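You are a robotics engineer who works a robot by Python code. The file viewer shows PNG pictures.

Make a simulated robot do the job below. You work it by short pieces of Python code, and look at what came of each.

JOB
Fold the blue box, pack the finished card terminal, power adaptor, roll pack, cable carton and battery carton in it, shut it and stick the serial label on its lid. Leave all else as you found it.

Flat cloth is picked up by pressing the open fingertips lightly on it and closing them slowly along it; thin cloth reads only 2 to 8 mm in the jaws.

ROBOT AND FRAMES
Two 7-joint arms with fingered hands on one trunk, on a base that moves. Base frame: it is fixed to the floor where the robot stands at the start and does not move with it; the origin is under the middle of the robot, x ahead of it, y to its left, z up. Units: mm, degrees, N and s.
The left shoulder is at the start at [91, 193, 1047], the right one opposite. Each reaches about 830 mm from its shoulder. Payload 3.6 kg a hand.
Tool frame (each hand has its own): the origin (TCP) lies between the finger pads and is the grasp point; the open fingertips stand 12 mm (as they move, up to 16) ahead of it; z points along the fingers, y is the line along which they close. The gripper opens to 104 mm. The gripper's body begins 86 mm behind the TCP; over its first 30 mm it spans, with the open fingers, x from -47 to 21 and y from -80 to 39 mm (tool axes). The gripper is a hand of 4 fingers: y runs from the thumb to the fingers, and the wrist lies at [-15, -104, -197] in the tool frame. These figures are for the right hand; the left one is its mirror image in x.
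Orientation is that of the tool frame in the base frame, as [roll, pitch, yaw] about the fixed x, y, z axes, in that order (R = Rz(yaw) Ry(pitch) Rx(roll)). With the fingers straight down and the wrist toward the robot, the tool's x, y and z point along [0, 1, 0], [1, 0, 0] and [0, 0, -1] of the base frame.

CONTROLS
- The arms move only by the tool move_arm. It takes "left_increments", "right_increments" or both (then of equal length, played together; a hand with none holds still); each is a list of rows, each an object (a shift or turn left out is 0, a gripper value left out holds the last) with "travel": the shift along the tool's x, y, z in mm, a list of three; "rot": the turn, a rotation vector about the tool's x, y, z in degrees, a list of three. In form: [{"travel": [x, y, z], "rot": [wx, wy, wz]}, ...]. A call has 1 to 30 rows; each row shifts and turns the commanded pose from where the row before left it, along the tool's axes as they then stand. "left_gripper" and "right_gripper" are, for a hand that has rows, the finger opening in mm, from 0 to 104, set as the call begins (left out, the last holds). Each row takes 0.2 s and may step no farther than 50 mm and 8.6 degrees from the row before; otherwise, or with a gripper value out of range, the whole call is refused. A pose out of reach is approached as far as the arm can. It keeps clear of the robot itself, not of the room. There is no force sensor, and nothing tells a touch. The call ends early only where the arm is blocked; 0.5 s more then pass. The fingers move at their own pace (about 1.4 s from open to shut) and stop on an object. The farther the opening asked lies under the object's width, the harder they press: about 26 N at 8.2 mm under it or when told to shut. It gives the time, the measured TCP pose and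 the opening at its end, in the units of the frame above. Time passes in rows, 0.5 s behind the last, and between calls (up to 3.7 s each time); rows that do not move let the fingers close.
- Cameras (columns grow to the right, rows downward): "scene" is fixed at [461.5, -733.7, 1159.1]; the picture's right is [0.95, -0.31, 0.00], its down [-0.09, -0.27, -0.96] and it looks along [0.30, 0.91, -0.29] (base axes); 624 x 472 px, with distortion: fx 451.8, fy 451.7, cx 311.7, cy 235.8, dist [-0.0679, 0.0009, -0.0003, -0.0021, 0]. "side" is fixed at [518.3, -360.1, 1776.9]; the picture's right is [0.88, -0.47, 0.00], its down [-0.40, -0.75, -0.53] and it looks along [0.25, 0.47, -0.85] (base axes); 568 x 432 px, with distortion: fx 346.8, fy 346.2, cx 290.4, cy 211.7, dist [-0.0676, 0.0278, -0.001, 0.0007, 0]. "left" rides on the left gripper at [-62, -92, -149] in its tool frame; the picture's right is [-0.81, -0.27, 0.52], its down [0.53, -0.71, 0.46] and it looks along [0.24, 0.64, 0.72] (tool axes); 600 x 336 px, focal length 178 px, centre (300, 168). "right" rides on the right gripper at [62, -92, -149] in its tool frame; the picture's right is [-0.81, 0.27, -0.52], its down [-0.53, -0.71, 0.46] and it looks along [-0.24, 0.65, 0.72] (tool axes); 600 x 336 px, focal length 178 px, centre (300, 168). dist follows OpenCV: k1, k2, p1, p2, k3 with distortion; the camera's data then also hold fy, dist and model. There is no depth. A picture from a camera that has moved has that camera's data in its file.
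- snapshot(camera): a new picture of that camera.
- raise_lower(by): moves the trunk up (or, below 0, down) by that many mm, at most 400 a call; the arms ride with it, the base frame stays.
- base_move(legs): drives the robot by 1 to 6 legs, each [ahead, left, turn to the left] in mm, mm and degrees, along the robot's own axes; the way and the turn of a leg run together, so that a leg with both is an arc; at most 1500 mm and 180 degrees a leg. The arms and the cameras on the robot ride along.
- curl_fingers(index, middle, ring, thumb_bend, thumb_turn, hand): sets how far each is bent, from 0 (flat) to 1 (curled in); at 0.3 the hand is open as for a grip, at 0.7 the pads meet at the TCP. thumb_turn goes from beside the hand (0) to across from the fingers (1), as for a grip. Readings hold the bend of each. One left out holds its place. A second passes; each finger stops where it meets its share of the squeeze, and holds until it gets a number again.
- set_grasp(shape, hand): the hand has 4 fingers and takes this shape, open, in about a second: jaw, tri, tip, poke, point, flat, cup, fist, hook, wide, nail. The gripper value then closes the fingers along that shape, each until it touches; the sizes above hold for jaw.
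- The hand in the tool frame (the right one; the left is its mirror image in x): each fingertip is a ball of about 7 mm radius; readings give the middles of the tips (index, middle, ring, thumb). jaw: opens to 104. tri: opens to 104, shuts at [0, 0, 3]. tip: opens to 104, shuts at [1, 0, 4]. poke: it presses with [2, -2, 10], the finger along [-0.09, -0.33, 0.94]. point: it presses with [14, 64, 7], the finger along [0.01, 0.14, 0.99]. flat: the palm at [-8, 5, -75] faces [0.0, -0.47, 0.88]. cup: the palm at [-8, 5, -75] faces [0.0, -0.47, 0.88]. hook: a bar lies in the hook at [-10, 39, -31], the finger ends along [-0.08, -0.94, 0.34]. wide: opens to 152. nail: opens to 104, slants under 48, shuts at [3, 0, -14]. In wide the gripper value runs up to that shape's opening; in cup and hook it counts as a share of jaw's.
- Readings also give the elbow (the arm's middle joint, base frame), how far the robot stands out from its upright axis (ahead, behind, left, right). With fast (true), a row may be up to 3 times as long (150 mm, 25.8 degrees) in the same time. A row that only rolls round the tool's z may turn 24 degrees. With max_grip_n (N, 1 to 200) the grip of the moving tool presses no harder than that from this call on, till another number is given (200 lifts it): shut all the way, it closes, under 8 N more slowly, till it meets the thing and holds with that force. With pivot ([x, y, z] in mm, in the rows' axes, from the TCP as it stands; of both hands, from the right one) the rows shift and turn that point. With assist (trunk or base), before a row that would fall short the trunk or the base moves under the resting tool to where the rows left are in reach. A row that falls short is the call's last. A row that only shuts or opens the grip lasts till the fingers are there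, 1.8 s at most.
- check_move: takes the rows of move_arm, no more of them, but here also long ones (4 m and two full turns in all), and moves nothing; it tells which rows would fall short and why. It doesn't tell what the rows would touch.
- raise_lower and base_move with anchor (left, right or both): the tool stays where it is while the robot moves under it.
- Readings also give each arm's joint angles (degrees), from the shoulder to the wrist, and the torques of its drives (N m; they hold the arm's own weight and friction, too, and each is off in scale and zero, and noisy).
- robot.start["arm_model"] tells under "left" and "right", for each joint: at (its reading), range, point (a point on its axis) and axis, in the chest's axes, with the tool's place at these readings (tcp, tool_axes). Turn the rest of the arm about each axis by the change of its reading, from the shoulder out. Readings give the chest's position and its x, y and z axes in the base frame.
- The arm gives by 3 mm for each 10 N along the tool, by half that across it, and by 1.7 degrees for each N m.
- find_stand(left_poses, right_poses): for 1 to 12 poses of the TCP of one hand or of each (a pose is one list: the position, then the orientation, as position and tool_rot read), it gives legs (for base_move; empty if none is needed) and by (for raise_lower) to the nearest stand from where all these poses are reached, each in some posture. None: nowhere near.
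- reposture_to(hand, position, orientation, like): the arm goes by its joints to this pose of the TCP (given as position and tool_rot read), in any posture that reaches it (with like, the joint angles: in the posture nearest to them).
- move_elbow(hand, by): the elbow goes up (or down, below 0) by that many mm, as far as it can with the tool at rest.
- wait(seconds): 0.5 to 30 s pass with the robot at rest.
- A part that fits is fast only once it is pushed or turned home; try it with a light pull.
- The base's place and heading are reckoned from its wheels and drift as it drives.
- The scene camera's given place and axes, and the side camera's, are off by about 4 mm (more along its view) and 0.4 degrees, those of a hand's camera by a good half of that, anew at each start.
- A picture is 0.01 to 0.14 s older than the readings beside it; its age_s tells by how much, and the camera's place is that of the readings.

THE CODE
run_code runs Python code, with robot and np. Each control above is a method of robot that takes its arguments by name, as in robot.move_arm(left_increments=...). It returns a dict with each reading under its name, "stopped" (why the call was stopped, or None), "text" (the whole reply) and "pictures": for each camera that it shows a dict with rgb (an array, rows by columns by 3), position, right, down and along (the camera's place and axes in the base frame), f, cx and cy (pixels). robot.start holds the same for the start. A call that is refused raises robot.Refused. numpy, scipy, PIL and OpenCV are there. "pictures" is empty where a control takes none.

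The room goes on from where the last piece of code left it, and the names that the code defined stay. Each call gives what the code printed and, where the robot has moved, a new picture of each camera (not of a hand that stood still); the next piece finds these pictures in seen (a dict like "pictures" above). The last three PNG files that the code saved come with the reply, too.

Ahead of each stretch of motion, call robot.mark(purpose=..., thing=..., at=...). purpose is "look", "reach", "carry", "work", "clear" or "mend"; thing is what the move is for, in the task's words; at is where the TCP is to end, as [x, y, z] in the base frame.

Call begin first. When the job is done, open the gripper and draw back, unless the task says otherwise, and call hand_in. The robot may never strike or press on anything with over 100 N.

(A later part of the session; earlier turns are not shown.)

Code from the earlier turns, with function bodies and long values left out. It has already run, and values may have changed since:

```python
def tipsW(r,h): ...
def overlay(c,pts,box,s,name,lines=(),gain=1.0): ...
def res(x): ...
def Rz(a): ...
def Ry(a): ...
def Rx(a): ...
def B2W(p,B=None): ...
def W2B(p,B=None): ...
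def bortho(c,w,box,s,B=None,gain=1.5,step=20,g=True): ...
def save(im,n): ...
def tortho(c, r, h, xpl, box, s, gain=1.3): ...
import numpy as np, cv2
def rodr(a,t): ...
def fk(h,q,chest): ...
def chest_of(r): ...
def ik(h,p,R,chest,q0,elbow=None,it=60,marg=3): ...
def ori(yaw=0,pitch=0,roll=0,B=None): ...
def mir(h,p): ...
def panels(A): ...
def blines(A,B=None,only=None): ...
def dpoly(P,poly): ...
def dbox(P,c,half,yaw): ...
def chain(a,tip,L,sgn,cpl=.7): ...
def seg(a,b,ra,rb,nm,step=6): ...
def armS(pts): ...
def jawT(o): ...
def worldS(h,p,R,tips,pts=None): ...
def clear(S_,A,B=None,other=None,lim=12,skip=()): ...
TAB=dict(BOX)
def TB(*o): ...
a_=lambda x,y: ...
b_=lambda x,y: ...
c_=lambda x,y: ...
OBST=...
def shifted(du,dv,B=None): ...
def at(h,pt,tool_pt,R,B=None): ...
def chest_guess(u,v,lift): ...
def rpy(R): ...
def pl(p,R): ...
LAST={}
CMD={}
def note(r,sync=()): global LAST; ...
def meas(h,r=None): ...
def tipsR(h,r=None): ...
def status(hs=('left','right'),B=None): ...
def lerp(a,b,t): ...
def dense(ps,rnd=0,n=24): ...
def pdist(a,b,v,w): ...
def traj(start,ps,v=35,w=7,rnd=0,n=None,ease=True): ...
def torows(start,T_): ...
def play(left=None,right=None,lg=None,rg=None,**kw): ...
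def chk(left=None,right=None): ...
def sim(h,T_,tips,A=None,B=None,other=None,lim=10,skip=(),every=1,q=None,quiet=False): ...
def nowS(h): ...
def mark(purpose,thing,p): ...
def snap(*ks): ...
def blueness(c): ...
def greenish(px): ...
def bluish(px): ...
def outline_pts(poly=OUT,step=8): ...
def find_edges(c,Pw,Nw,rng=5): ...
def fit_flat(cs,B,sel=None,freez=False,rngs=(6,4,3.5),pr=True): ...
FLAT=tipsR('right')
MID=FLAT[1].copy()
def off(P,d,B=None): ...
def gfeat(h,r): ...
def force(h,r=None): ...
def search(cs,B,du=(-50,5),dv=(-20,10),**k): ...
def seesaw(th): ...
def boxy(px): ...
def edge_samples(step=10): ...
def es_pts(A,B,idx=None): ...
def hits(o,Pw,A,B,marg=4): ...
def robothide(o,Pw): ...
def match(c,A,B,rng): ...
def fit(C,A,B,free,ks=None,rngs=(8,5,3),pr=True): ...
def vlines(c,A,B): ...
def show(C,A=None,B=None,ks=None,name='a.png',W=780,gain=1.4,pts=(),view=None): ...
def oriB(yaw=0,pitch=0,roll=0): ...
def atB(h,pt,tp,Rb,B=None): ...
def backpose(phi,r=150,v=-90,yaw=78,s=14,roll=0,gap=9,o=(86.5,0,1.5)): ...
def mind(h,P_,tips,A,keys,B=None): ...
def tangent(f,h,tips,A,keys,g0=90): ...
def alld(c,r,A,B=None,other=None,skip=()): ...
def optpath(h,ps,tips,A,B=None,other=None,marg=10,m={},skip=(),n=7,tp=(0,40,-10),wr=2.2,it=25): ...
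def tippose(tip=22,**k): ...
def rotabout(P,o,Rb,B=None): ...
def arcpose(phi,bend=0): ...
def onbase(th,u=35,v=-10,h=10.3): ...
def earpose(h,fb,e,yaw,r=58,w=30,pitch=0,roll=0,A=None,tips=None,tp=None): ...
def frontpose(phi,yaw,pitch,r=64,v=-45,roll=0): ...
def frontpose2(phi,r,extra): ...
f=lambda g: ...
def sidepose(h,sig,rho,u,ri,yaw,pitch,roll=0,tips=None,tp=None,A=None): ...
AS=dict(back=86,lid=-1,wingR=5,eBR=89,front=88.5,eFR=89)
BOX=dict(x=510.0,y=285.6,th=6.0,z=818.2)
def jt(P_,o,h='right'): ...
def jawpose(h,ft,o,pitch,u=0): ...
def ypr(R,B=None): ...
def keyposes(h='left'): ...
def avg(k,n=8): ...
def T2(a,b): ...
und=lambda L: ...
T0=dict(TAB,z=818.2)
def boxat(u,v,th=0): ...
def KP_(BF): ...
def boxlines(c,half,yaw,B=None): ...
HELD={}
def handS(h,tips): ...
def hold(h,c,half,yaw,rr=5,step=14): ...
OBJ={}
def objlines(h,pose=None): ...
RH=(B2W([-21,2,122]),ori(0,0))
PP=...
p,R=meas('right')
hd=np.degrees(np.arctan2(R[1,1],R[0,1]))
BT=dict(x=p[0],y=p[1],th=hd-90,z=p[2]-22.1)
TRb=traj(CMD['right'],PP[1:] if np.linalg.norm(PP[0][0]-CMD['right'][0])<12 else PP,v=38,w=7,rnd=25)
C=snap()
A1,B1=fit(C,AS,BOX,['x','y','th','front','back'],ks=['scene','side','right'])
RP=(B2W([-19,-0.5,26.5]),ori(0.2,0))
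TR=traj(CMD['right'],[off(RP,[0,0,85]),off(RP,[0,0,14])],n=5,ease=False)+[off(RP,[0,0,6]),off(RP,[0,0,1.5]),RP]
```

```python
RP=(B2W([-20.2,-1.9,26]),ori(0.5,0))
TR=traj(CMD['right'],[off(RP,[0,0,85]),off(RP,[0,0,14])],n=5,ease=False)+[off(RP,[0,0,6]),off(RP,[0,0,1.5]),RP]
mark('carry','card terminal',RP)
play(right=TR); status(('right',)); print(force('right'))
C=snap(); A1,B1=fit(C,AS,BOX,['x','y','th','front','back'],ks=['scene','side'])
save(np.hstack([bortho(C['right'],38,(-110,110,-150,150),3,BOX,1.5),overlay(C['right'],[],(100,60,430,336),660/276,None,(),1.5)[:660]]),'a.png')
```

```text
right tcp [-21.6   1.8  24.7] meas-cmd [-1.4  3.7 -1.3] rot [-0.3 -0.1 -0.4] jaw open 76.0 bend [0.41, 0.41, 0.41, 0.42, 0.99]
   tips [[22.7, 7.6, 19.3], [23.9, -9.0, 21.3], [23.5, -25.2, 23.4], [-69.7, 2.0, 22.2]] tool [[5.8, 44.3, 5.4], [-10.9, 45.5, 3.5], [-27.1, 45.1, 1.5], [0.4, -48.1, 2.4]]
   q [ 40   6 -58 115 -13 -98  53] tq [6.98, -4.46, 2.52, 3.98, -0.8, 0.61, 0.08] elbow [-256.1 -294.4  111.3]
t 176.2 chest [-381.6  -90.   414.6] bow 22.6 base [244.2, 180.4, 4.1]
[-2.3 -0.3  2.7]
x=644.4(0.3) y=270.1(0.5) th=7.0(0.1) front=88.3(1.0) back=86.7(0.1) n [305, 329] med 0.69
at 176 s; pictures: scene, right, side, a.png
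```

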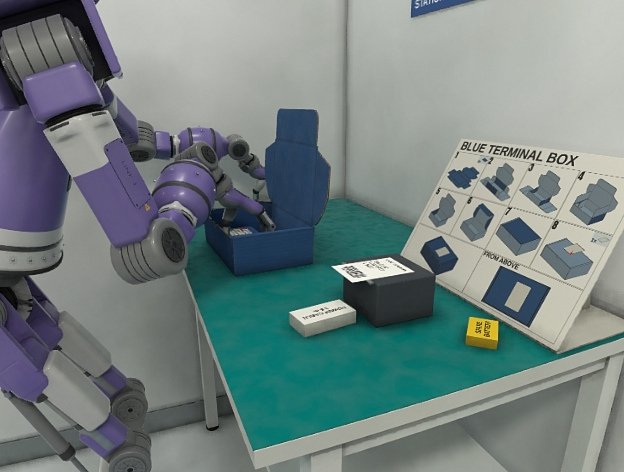

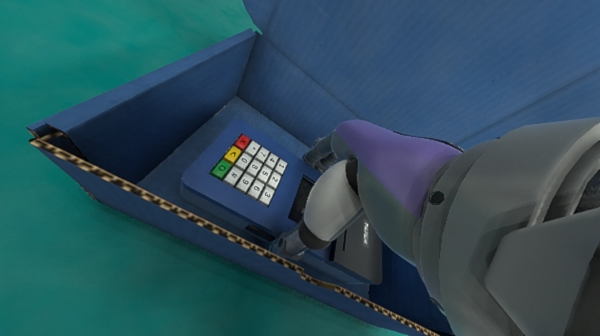

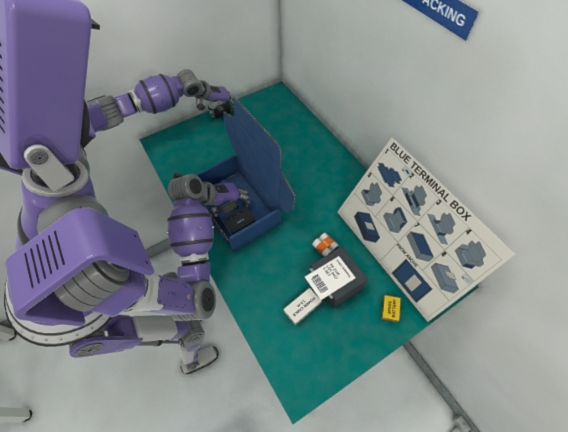

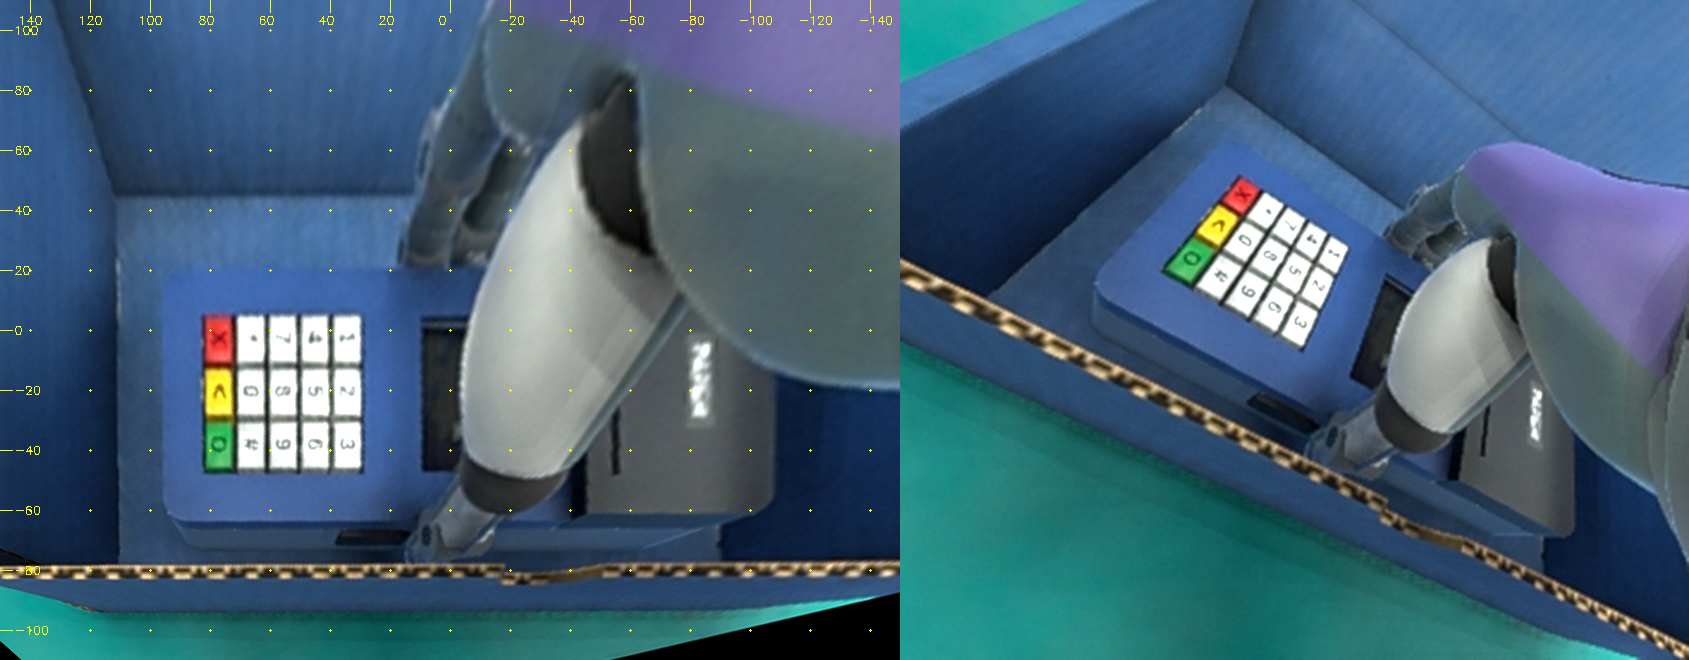

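```python
BOX.update(x=643.6,y=268.8,th=7.0)
def T0box(p): return W2B(B2W(p),TAB)
HELD['right']=None
yb=BOX['th']-TAB['th']
OBST['terminal']=(tuple(T0box([-21.5,-1.5,24])),(42,99,21),yb)
hold('left',np.array([146,406.5,12]),(31.5,21,12),0); del OBST['adaptor']
RGr=(B2W([150.5,-295,18],T0),ori(10,0,-8,T0))
RHr=off(RGr,[-4,0,52],T0)
sim('right',[RHr,RGr],jawT(80),AS,lim=30)
R1=off(CMD['right'],[0,0,85])
seed=[R1,(B2W([-25,-180,115],T0),ori(5,0,-2,T0)),(B2W([50,-300,105],T0),ori(10,0,-4,T0)),RHr]
PP=optpath('right',seed,jawT(88),AS,marg=20,m=dict(sideR=14,innerR=14,front=12,eFR=12,eBR=12,wingR=14),n=6)
TR=[CMD['right']]*2+traj(CMD['right'],[R1]+PP,v=40,w=7,rnd=20)
for p in TR: print(np.round(W2B(p[0],T0)),ypr(p[1],T0))
sim('right',TR,jawT(88),AS,lim=16)
# adaptor
c_,Ro,hf=OBJ['left']
def objpose(h,c,yaw,B=None):
    c_,Ro,hf=OBJ[h]; R=Rz((B or BOX)['th']+yaw)@Ro.T; return (B2W(c,B)-R@c_,R)
LP=objpose('left',[53,60,15],-90); print('LP',W2B(LP[0]),ypr(LP[1]))
sim('left',[off(LP,[0,0,z]) for z in(100,60,30,0)],jawT(70),AS,lim=16)
```

```text
0 e0 [ 49  22 -18 100  17 -82   8] 
1 e0 [ 46  21 -20  94  15 -73   8] table/index3:6 rolls/thumb3:10 wingR/cam:25
[-33. -34.  26.] [ 3. -0.  0.]
[-33. -34.  26.] [ 3. -0.  0.]
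[-33. -34.  44.] [ 3. -0.  0.]
[-33. -34.  81.] [ 3. -0.  0.]
[-32. -49. 110.] [ 4.  0. -0.]
[-28. -85. 111.] [ 4.  0. -1.]
[ -23. -121.  110.] [ 5.  0. -1.]
[ -18. -158.  107.] [ 6.  1. -2.]
[  -8. -193.  101.] [ 7.  2. -2.]
[   8. -224.   94.] [ 8.  3. -3.]
[  34. -250.   86.] [ 9.  3. -4.]
[  66. -267.   81.] [ 9.  2. -5.]
[ 100. -280.   76.] [10.  1. -6.]
[ 134. -291.   72.] [10.  0. -8.]
[ 146. -295.   70.] [10. -0. -8.]
0 e0 [ 32   1 -51 115 -19 -94  43] front/thumb2:-0 terminal/thumb3:1 base/middle3:12 table/middle3:14
1 e0 [ 32   1 -51 115 -19 -94  43] front/thumb2:-0 terminal/thumb3:1 base/middle3:12 table/middle3:14
2 e0 [ 33   0 -50 117 -18 -98  42] front/thumb2:0 terminal/thumb3:1
3 e0 [  36   -2  -50  121  -18 -105   39] front/thumb3:7
4 e0 [  39   -2  -47  125  -16 -110   36] 
5 e0 [  38    3  -44  130  -11 -110   34] 
6 e0 [  37    9  -39  133   -6 -108   32] 
7 e0 [  35   14  -33  136   -1 -106   30] innerR/thumb3:14 sideR/thumb3:14
8 e0 [  33   19  -27  136    4 -101   27] 
9 e0 [ 31  22 -22 134   9 -95  23] wingR/middle1:12
10 e0 [ 32  24 -18 129  12 -91  19] wingR/index1:13
11 e0 [ 36  24 -17 121  14 -88  15] 
12 e0 [ 41  23 -17 113  16 -86  12] 
13 e0 [ 47  23 -18 104  17 -83   9] 
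14 e0 [ 49  22 -18 100  17 -82   8] 
LP [43.9 59.9 19. ] [-90.  -0.  13.]
0 e0 [ 45  26 -13 116  62 -96 -53] lid/ring3:15
1 e0 [ 40  25 -14 113  60 -91 -58] innerL/thumb3:8 lid/ring3:12 back/ring3:12 sideL/thumb2:14 eBL/thumb3:14
2 e0 [ 38  25 -14 110  58 -88 -62] innerL/thumb2:3 eBL/thumb2:8 sideL/thumb2:10 terminal/index3:10 back/ring3:10 lid/ring2:15
3 e0 [ 36  25 -15 107  57 -84 -66] base/held:-0 innerL/thumb1:0 terminal/index2:1 table/held:3 eBL/thumb1:6 sideL/thumb1:7 back/ring3:8
at 176 s; pictures: none, as the robot has not moved
```

```python
PP=optpath('right',[R1]+PP,jawT(88),AS,marg=20,m=dict(sideR=16,innerR=16,front=12,eFR=12,eBR=12,wingR=25),n=6)
TR=[CMD['right']]*2+traj(CMD['right'],[R1]+PP,v=38,w=7,rnd=20)
LP=objpose('left',[54.5,49,15],-90); LHv=off(LP,[-2,0,92])
sim('left',[off(LP,[0,0,z]) for z in(60,30,0)],jawT(70),AS,lim=16)
L1=off(CMD['left'],[-4,-8,45],T0)
seed=[L1,(B2W([70,320,110],T0),ori(-25,0,13,T0)),(B2W([0,200,130],T0),ori(-60,0,13,T0)),(B2W([10,90,125],T0),ori(-82,0,13,T0)),LHv]
PL=optpath('left',seed,jawT(62),AS,marg=22,m=dict(wallL=18,sideL=16,innerL=16,eFL=12,eBL=12,lid=14,back=14,wingL=20),n=7)
TL=[off(CMD['left'],[0,0,8])]; TL+=traj(TL[0],[L1]+PL,v=36,w=7.2,rnd=20)
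print(len(TL),len(TR))
for p in TL: print(np.round(W2B(p[0],T0)),ypr(p[1],T0))
def sim2(TL,TR,tl,tr,A,lim=15):
    n=max(len(TL),len(TR)); q={h:np.array(LAST[h+'_joint angles']) for h in('left','right')}; ch=chest_of(LAST)
    for i in range(n):
        S={}
        for h,T_,tp,s in(('left',TL,tl,1),('right',TR,tr,-1)):
            p,R=T_[min(i,len(T_)-1)]; q[h],e,pts=ik(h,p,R,ch,q[h],ch[0]+ch[1]@[50,s*400,-200],30); S[h]=(worldS(h,p,R,tp[i] if np.ndim(tp)==3 else tp,pts),e)
        Ai=A[min(i,len(A)-1)] if isinstance(A,list) else A
        a=clear(S['left'][0],Ai,None,S['right'][0],lim); b=clear(S['right'][0],Ai,None,None,lim)
        if a or b or S['left'][1]>2 or S['right'][1]>2: print(i,'L e%.0f'%S['left'][1],a,'| R e%.0f'%S['right'][1],b)
sim2(TL,TR,jawT(62),jawT(88),AS,18)
chk(TL,TR)
```

```text
0 e0 [ 41  25 -15 113  59 -91 -57] lid/ring3:10 back/ring3:10
1 e0 [ 39  24 -16 110  57 -87 -61] back/ring3:9 terminal/index3:11 innerL/thumb2:14 lid/ring2:14
2 e0 [ 36  24 -17 106  56 -83 -65] base/held:-0 table/held:3 terminal/index2:3 back/ring3:7 innerL/thumb1:11
16 15
[148. 394.  25.] [ 0.  0. 13.]
[146. 391.  42.] [ 0.  0. 13.]
[131. 373.  65.] [-3.  1. 13.]
[107. 348.  71.] [-9.  1. 14.]
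[ 84. 323.  77.] [-16.   2.  14.]
[ 61. 297.  83.] [-22.   3.  15.]
[ 39. 269.  89.] [-28.   4.  16.]
[ 19. 241.  95.] [-35.   4.  17.]
[  4. 212. 102.] [-42.   4.  17.]
[ -5. 182. 107.] [-49.   3.  17.]
[ -5. 153. 112.] [-56.   2.  17.]
[ -1. 123. 115.] [-64.   2.  16.]
[  6.  93. 116.] [-71.   1.  16.]
[ 14.  62. 115.] [-78.   0.  15.]
[ 24.  31. 112.] [-85.  -0.  13.]
[ 27.  20. 111.] [-87.  -0.  13.]
0 L e0 table/held:9 | R e0 front/thumb2:-0 terminal/thumb3:1 base/middle3:12 table/middle3:14
1 L e0  | R e0 front/thumb2:-0 terminal/thumb3:1 base/middle3:12 table/middle3:14
2 L e0  | R e0 front/thumb2:0 terminal/thumb3:1
3 L e0  | R e0 front/thumb3:7
7 L e0  | R e0 sideR/thumb3:15 innerR/index3:15 eFR/thumb3:17
11 L e0 innerL/held:16 sideL/held:16 | R e0 
12 L e0 sideL/held:16 innerL/held:16 | R e0 
13 L e0 innerL/held:16 sideL/held:18 | R e0 
14 L e0 lid/ring3:16 | R e0 
15 L e0 lid/ring3:15 | R e0 
left check: every row is in reach
left fingertips at the last pose, as now bent (base frame): [[678.0, 290.0, 922.0], [694.0, 292.0, 926.0], [709.0, 293.0, 934.0], [674.0, 363.0, 925.0]]
right check: every row is in reach
right fingertips at the last pose, as now bent (base frame): [[862.0, 35.0, 882.0], [866.0, 19.0, 884.0], [870.0, 3.0, 890.0], [773.0, 7.0, 884.0]]
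at 176 s; pictures: scene, side
```

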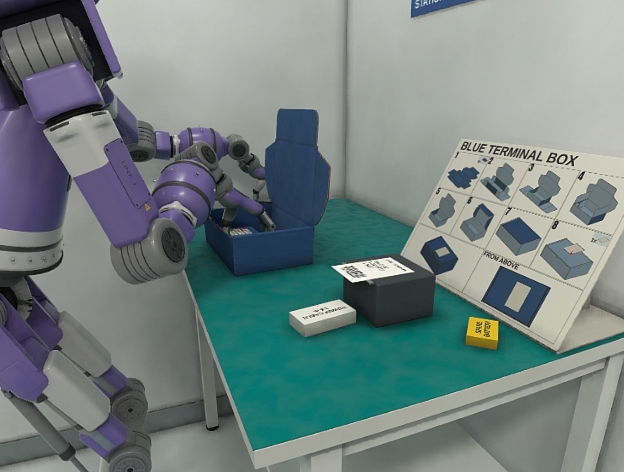

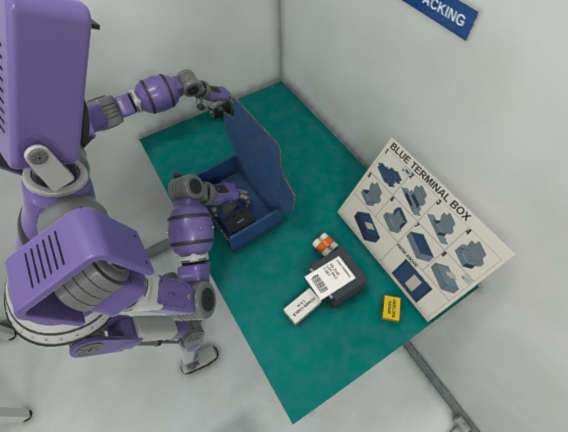

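```python
TR=[CMD['right']]*2+TR
mark('carry','power adaptor',LHv)
play(left=TL,right=TR,rg=90); status()
C=snap(); A1,B1=fit(C,AS,BOX,['x','y','th','front','back'],ks=['scene','side','left'])
save(np.hstack([bortho(C['left'],38,(-110,110,-150,150),3,BOX,1.8),overlay(C['left'],[],(150,0,480,276),660/276,None,objlines('left'),1.8)[:660]]),'a.png')
save(np.hstack([bortho(C['right'],20,(100,210,-360,-240),6,T0,1.0),overlay(C['right'],[],(180,120,380,300),660/180,None,(),1.0)[:660]]),'b.png')
```

```text
left tcp [ 43.8  53.3 110.5] meas-cmd [ 0.4  4.3 -0.5] rot [-0.1  0.   0.2] jaw open 52.3 bend [0.49, 0.49, 0.49, 0.52, 0.99]
   tips [[38.5, 18.6, 105.4], [56.1, 18.5, 109.2], [69.8, 18.7, 116.2], [44.3, 90.6, 107.1]] tool [[6.3, 34.7, 3.8], [-11.7, 34.8, 4.1], [-26.6, 34.6, 0.3], [0.3, -37.3, 3.4]]
   q [ 57  46 -38 116  74 -72 -44] tq [11.25, 4.01, 7.25, 2.75, 0.5, 0.87, 0.28] elbow [-216.9  316.1  229.3]
right tcp [ 145.3 -267.7   68. ] meas-cmd [-1.3  3.6 -2. ] rot [-0.   0.3 -0.2] jaw open 87.5 bend [0.35, 0.35, 0.35, 0.37, 0.98]
   tips [[196.1, -256.3, 63.5], [198.5, -272.4, 65.1], [199.9, -288.1, 70.4], [93.0, -274.1, 66.6]] tool [[5.8, 51.9, 3.5], [-10.6, 52.3, 4.1], [-26.9, 51.8, 1.1], [0.1, -52.6, 1.7]]
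   q [ 52  30 -28 100  22 -79  18] tq [11.32, 3.68, 5.22, 3.68, -0.58, 0.55, 0.08] elbow [-201.6 -429.   180.3]
t 180.2 chest [-381.6  -89.9  414.7] bow 22.5 base [244.2, 180.4, 4.1]
x=643.2(0.2) y=269.2(0.1) th=7.1(0.1) front=88.4(0.2) back=86.6(0.1) n [149, 275, 264] med 0.70
at 180 s; pictures: scene, right, left, side, a.png, b.png
```

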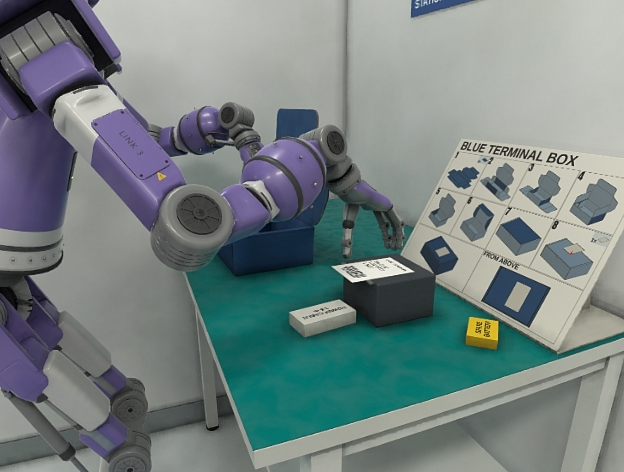

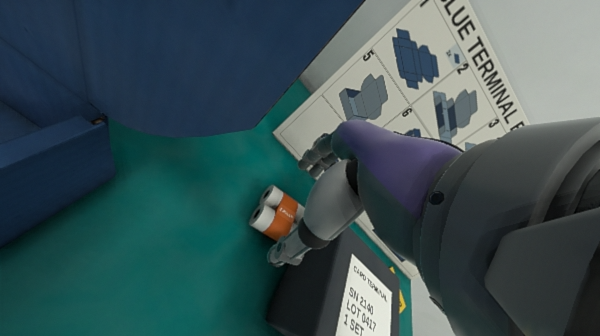

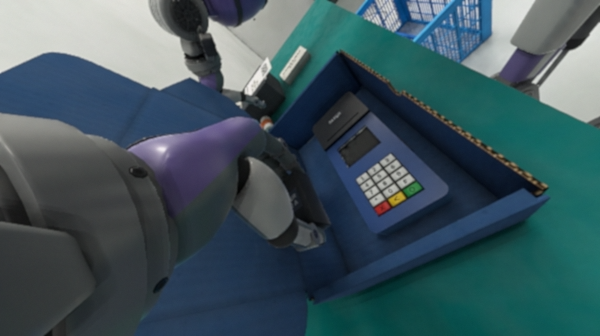

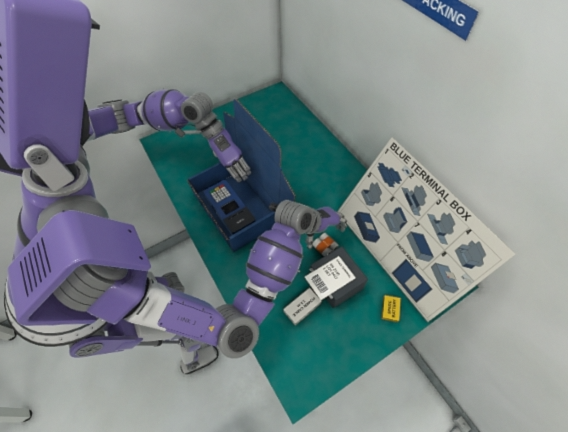

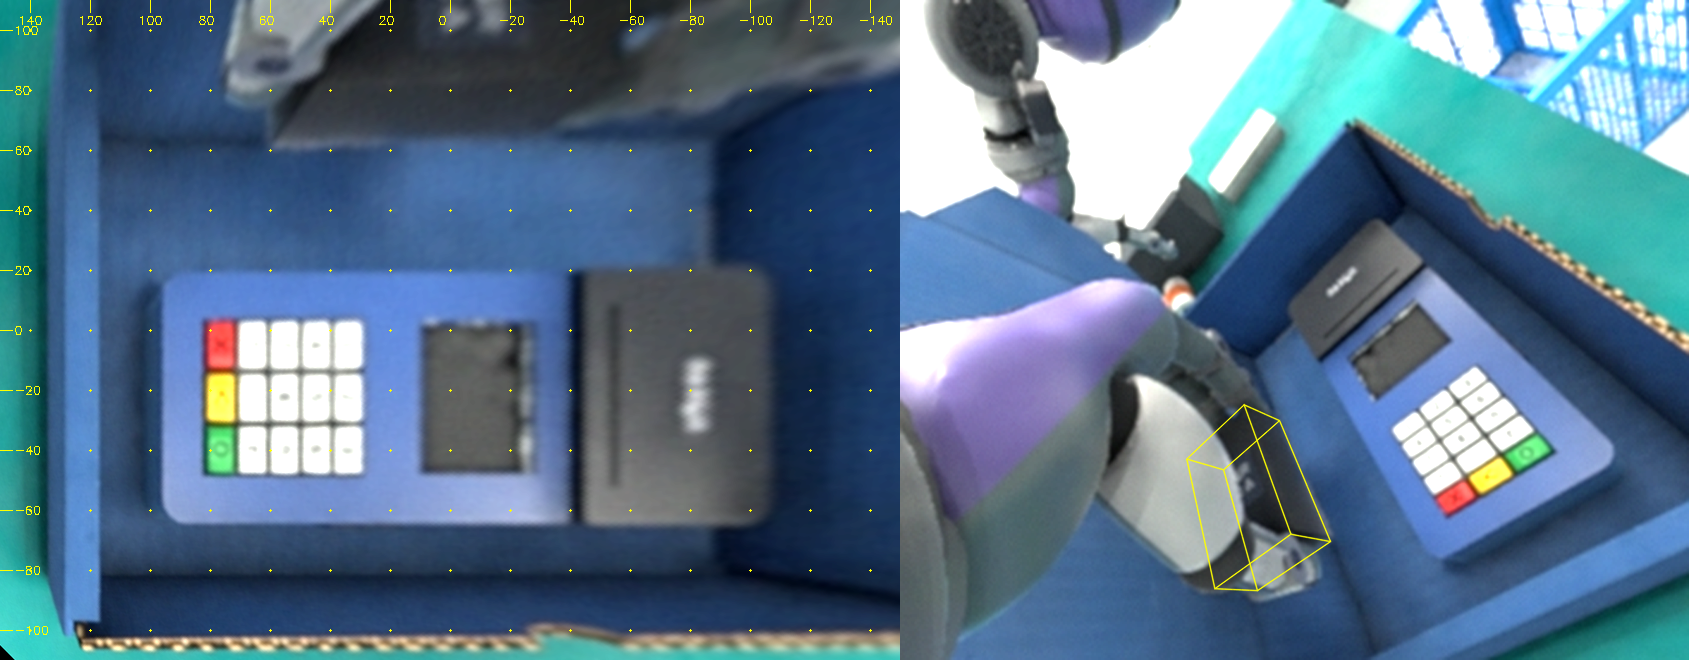

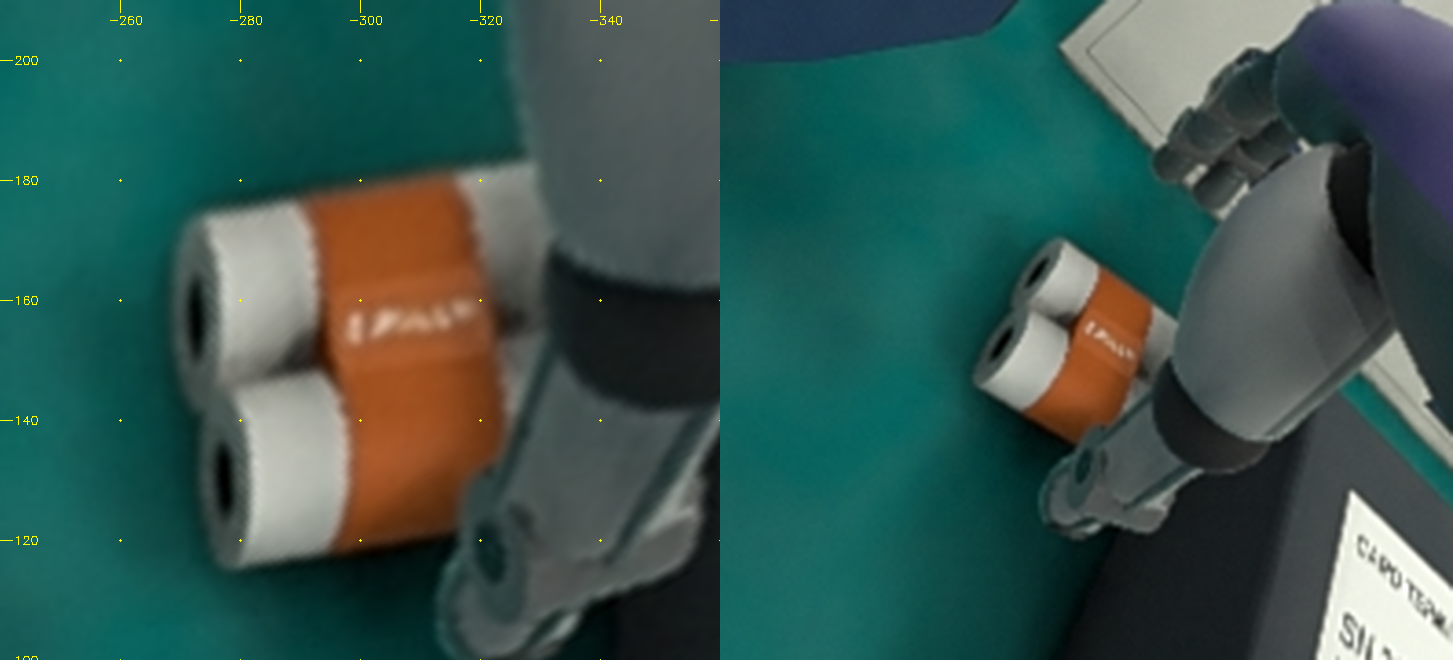

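```python
BOX.update(x=643.2,y=269.2,th=7.1); yb=3.0
OBST['terminal']=(tuple(T0box([-22.5,-3,24])),(42,99,21),yb)
c=C['right']; o=W2B(c['position'],T0); print(o)
def relift(p,w0,w1): p=np.array([p[0],p[1],w0]); return o+(p-o)*(w1-o[2])/(w0-o[2])
for w in(14,15,16): a,b=relift((158.3,-272.6),20,w),relift((130.3,-277),20,w); print(w,a,b,np.linalg.norm(a-b),np.degrees(np.arctan2(*(a-b)[1::-1])))
print(relift((154,-298),20,30),relift((158,-319),20,30))
```

```text
[  40.3 -229.   208. ]
14 [ 162.1 -274.    14. ] [ 133.2 -278.5   14. ] 29.248046037474893 8.930590100419003
15 [ 161.4 -273.8   15. ] [ 132.7 -278.3   15. ] 29.097306028044265 8.930590100419007
16 [ 160.8 -273.5   16. ] [ 132.2 -278.    16. ] 28.946566018613627 8.9305901004189
[ 148.  -294.3   30. ] [ 151.7 -314.2   30. ]
at 180 s; pictures: none, as the robot has not moved
```

```python
OBST['rolls']=((151.5,-304.3,12.7),(29,28.5,14.5),8.9)
RGr=(B2W([152,-302,19.3],T0),ori(9,0,-8,T0))
TR=traj(CMD['right'],[off(RGr,[0,0,36],T0),RGr],n=7,rnd=10)
LP=(B2W([44.6,45,18.8]),ori(-90,0,13))
TL=traj(CMD['left'],[off(LP,[0,0,75]),off(LP,[0,0,12])],n=4,ease=False)+[off(LP,[0,0,5]),off(LP,[0,0,1.3]),LP]
mark('carry','power adaptor',LP)
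play(left=TL,right=TR,rg=82); status(); print(W2B(tipsW(LAST,'right'),T0))
C=snap()
save(np.hstack([overlay(C['left'],[],(150,30,480,306),2.5,None,objlines('left'),1.8),overlay(C['right'],[],(150,60,480,336),2.5,None,(),1.5)]),'a.png')
```

```text
left tcp [42.3 47.6 19.1] meas-cmd [-2.3  2.6  0.3] rot [ 0.  -0.1  0. ] jaw open 51.9 bend [0.49, 0.49, 0.49, 0.52, 1.0]
   tips [[37.5, 13.8, 13.8], [53.3, 13.4, 17.2], [70.3, 13.6, 24.8], [42.8, 84.9, 15.7]] tool [[5.9, 33.8, 4.1], [-10.3, 34.2, 4.3], [-28.5, 34.0, 0.8], [0.3, -37.3, 3.4]]
   q [ 49  43 -43 107  68 -62 -52] tq [10.35, 4.22, 5.96, 3.29, 0.4, 0.46, 0.3] elbow [-236.4  299.4  201.3]
right tcp [ 150.1 -276.9   19.1] meas-cmd [-1.4  2.4 -0.2] rot [-0.   0.2  0.1] jaw open 82.7 bend [0.38, 0.38, 0.38, 0.38, 0.99]
   tips [[196.9, -266.4, 13.7], [198.9, -283.4, 16.1], [201.6, -298.3, 21.7], [101.5, -282.1, 16.1]] tool [[6.1, 47.6, 4.4], [-11.1, 47.8, 4.4], [-26.9, 48.9, 1.0], [0.4, -48.9, 3.1]]
   q [ 50  29 -30  94  20 -71  18] tq [11.0, 2.53, 4.76, 3.35, -0.55, 0.52, -0.05] elbow [-215.  -424.   169.3]
t 182.1 chest [-382.  -90.  415.] bow 22.5 base [244.2, 180.4, 4.1]
[[ 196.6 -286.9   13.7]
 [ 199.5 -303.6   16.1]
 [ 203.  -318.5   21.7]
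 [ 102.2 -307.5   16.1]]
at 182 s; pictures: scene, right, left, side, a.png
```

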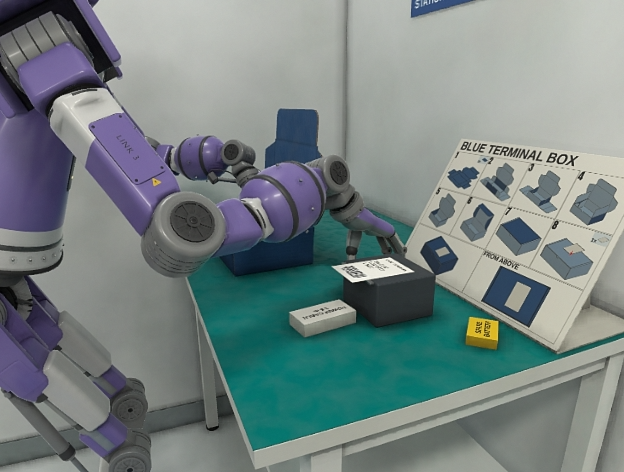

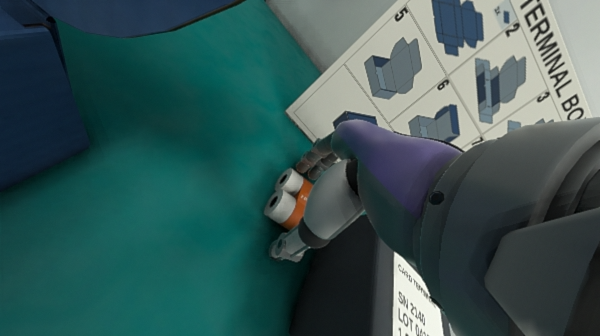

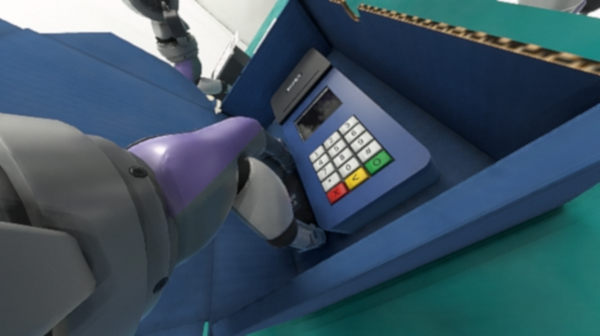

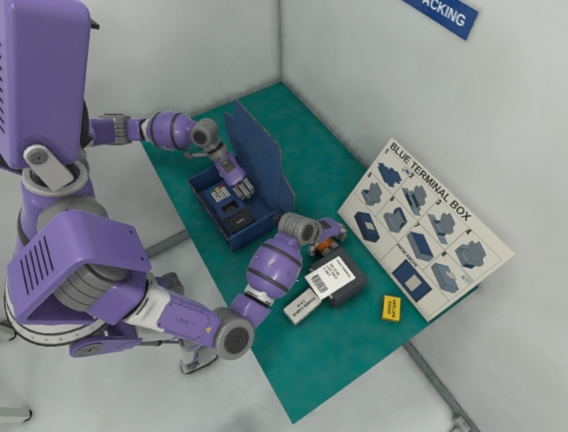

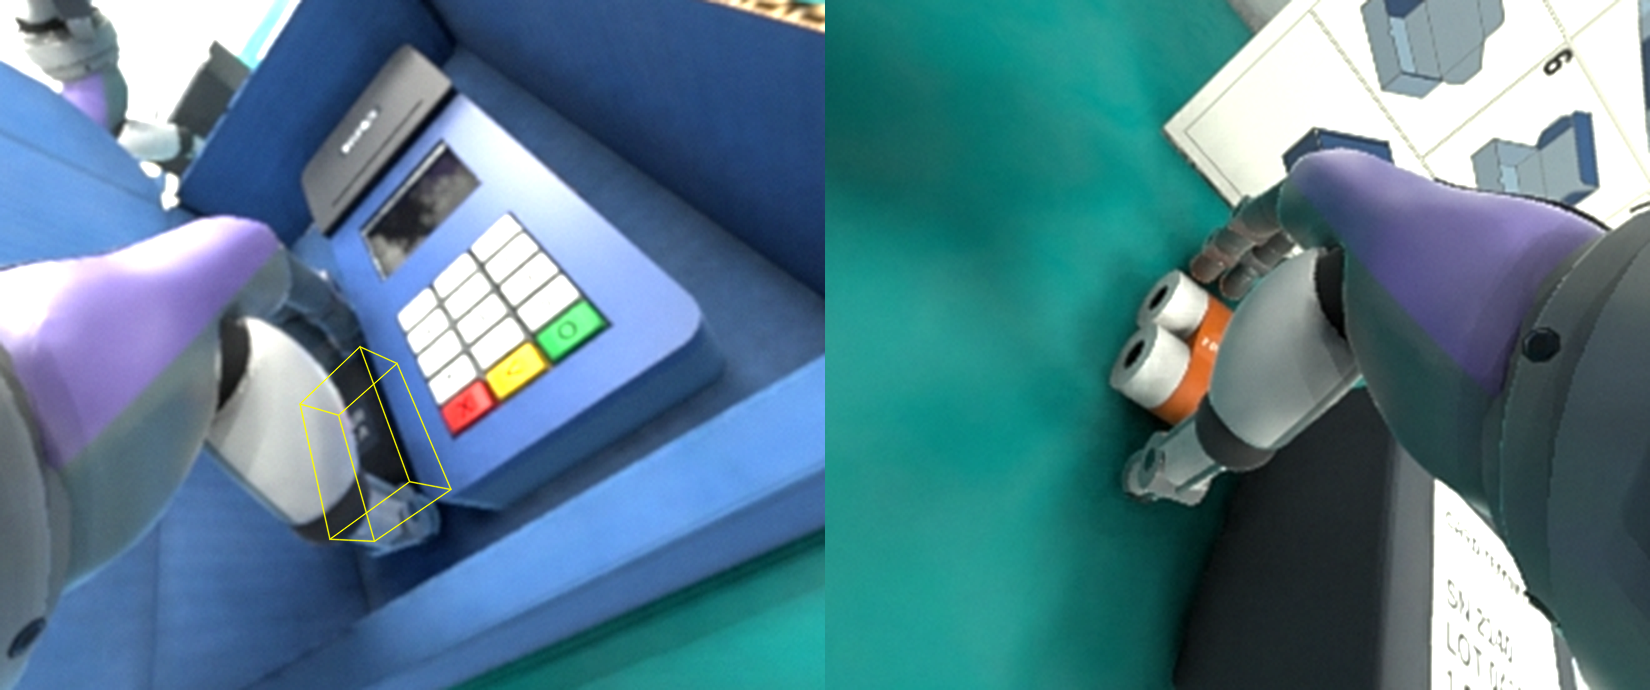

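```python
def lidframe(A):
    """origin on the lid hinge, e_s up the lid, e_n toward the lid's inner side"""
    pl=panels(A)['lid']; o=(pl[0]+pl[3])/2; es=(pl[1]+pl[2])/2-o; es/=np.linalg.norm(es); en=np.array([-es[2],0,es[0]]); return o,es,en
def wingpt(A,side,s,d):
    sg=1 if side=='L' else -1; o,es,en=lidframe(A); a=np.radians(A.get('wing'+side,0)); ev=np.array([0,sg,0.])
    ed=ev*np.cos(a)+en*np.sin(a); n=ev*np.sin(a)-en*np.cos(a)
    return o+es*s+ev*121+ed*d,n
def wingpose(h,al,yaw,d=55,s=70,pitch=5,roll=0,A=None,tips=None):
    sg=1 if h=='left' else -1; sd='L' if sg>0 else 'R'; A=dict(A or AS); A['wing'+sd]=al
    p,n=wingpt(A,sd,s,d); f=lambda g:at(h,p+n*g,MID,ori(-sg*yaw,pitch,-sg*roll))
    g,dd=tangent(f,h,FLAT if tips is None else tips,A,['wing'+sd],50)
    return f(g),A,dd
def tip(h,P,B=None): return np.round(W2B(P[0]+P[1]@mir(h,MID),B),1)
HELD['left']=None
OBST['adaptor']=(tuple(T0box([52,48,15-1.8+1.8])),(21,31.5,12),yb)
q=None
for al,yaw in((-14,92),(0,92),(30,88),(60,80),(95,68),(120,60),(146,54)):
    P_,A_,dd=wingpose('left',al,yaw); print(al,tip('left',P_),end=' '); q=sim('left',[P_],FLAT,A_,lim=25,q=q)
LW=wingpose('left',-14,92)[0]; LW=off(LW,[0,14,0])
L1=off(CMD['left'],[-2,0,92])
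seed=[L1,(B2W([25,170,130]),ori(-90,0,8)),(B2W([60,280,135]),ori(-91,3,3)),LW]
PL=optpath('left',seed,jawT(70),AS,marg=22,m=dict(wallL=18,sideL=16,innerL=16,eFL=12,eBL=12,lid=14,back=14,wingL=22),n=6)
TL=[CMD['left']]*4+traj(CMD['left'],[L1]+PL,v=40,w=7,rnd=15)
print(len(TL),W2B(LW[0])); sim('left',TL[3:],jawT(70),AS,lim=18); chk(TL)
```

```text
-14 [144.2 165.7 148.1] 0 e0 [  72   38  -13   54   78 -107  -90] wingL/index2:0
0 [126.3 176.  149.4] 0 e0 [  67   39   -8   59   78 -110  -89] wingL/index3:0
30 [ 86.7 178.9 152.4] 0 e0 [  53   41    3   78   81 -111  -78] wingL/index3:0
60 [ 53.3 156.2 154.9] 0 e0 [  38   39   13   98   82 -107  -64] wingL/middle3:0
95 [ 41.  125.  155.8] 0 e0 [  27   36   18  116   78 -101  -47] wingL/middle3:0
120 [ 44.5 101.2 155.6] 0 e0 [ 23  34  17 125  72 -96 -36] wingL/middle3:0
146 [ 58.4  80.3 154.5] 0 e0 [ 23  33  12 130  65 -92 -27] wingL/middle3:0 lid/ring3:16
16 [137.5 284.1 120.1]
0 e0 [ 36  24 -17 106  56 -83 -64] adaptor/thumb3:1 terminal/index2:3 base/index3:4 table/index3:7 back/ring3:7 innerL/thumb1:15
1 e0 [ 38  24 -17 109  56 -85 -62] adaptor/thumb3:4 terminal/index2:8 back/ring3:9 innerL/thumb1:15 lid/ring2:16
2 e0 [ 41  24 -16 113  58 -90 -57] back/ring3:12 lid/ring3:12
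3 e0 [ 43  25 -14 116  61 -95 -53] lid/ring3:16
4 e0 [ 40  29  -8 116  66 -95 -57] sideL/thumb3:16 innerL/thumb3:16
5 e0 [ 37  31  -2 115  71 -96 -61] 
6 e0 [ 34  34   5 112  76 -97 -66] innerL/index3:17
7 e0 [ 33  35  10 108  80 -99 -70] 
8 e0 [  35   37   12  100   82 -102  -75] 
9 e0 [  42   39   10   89   83 -105  -80] 
10 e0 [  53   40    2   75   81 -107  -84] 
11 e0 [  68   39   -8   58   78 -108  -90] 
12 e0 [  73   38  -12   50   76 -109  -93] 
left check: every row is in reach
left fingertips at the last pose, as now bent (base frame): [[739.0, 536.0, 935.0], [755.0, 537.0, 935.0], [773.0, 539.0, 939.0], [738.0, 608.0, 930.0]]
at 182 s; pictures: scene, side
```

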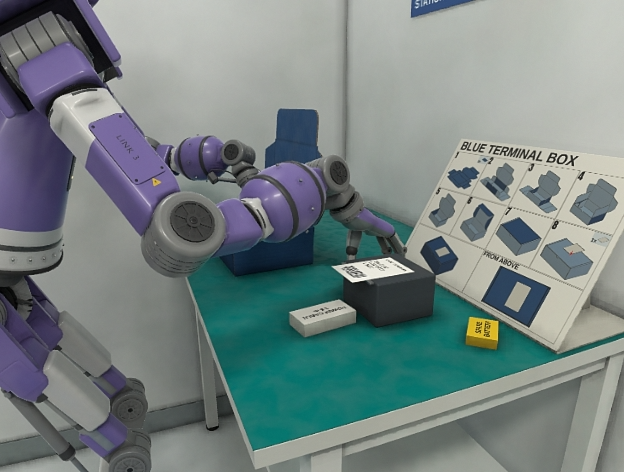

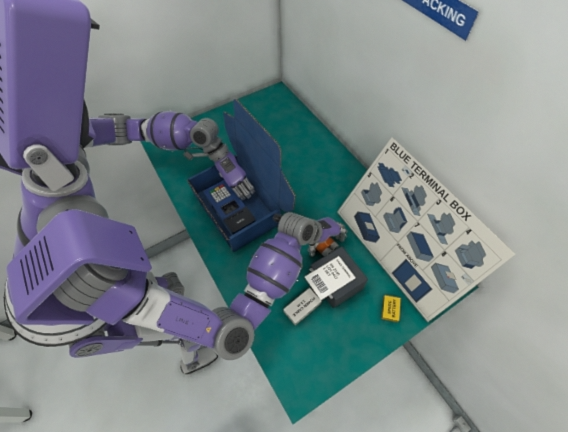

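```python
Lw=(B2W([15,205,125]),ori(-90,0,6))
TL=[CMD['left']]*4+traj(CMD['left'],[L1,(B2W([30,120,120]),ori(-90,0,10)),Lw],v=36,rnd=15)
sim('left',TL[5:],jawT(70),AS,lim=15,quiet=True)
mark('clear','power adaptor',Lw)
play(left=TL,right=[off(CMD['right'],[0,1,-0.5],T0)],lg=72,rg=0); status()
C=snap(); A1,B1=fit(C,AS,BOX,['x','y','th','front','back'],ks=['scene','side','left'])
save(np.hstack([overlay(C['left'],[],(150,0,480,276),2.5,None,(),1.8),overlay(C['right'],[],(150,60,480,336),2.5,None,boxlines(np.array([151.5,-304.3,14.5]),np.array([29,28.5,14.5]),8.9),1.5)]),'a.png')
```

```text
0 e0 [ 40  24 -16 112  57 -89 -58] back/ring3:11 lid/ring3:13
1 e0 [ 43  24 -15 115  59 -93 -54] lid/ring3:14
left tcp [ 14.2 207.7 124.4] meas-cmd [-0.8  2.7 -0.6] rot [ 0.   0.2 -0.1] jaw open 73.1 bend [0.42, 0.42, 0.42, 0.42, 0.99]
   tips [[8.6, 164.1, 119.6], [25.7, 164.4, 122.0], [40.8, 163.5, 125.6], [14.5, 252.4, 121.8]] tool [[6.0, 43.6, 4.2], [-11.3, 43.3, 3.6], [-26.7, 44.2, 1.5], [-0.0, -44.7, 2.6]]
   q [ 44  68 -24 109 101 -73 -65] tq [9.94, 8.56, 7.28, 1.64, 0.67, 0.35, 0.35] elbow [-289.2  387.   299.9]
right tcp [ 150.3 -277.    19. ] meas-cmd [-1.3  1.2  0.2] rot [-0.   0.1 -0. ] jaw open 44.2 bend [0.52, 0.52, 0.53, 0.55, 0.99]
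   tips [[180.3, -270.0, 14.3], [181.8, -285.0, 16.3], [182.4, -301.6, 23.1], [116.0, -279.8, 16.2]] tool [[4.4, 30.6, 4.1], [-10.8, 30.5, 4.2], [-28.1, 29.3, -0.2], [1.2, -34.4, 2.7]]
   q [ 50  30 -30  94  20 -71  18] tq [11.9, 2.87, 5.34, 3.6, -0.45, 0.41, 0.02] elbow [-215.  -424.   169.3]
t 185.1 chest [-381.6  -90.   414.9] bow 22.5 base [244.2, 180.4, 4.1]
x=643.8(0.3) y=269.4(0.3) th=6.9(0.1) front=88.8(0.4) back=86.5(0.1) n [133, 369, 262] med 0.78
at 185 s; pictures: scene, right, left, side, a.png
```

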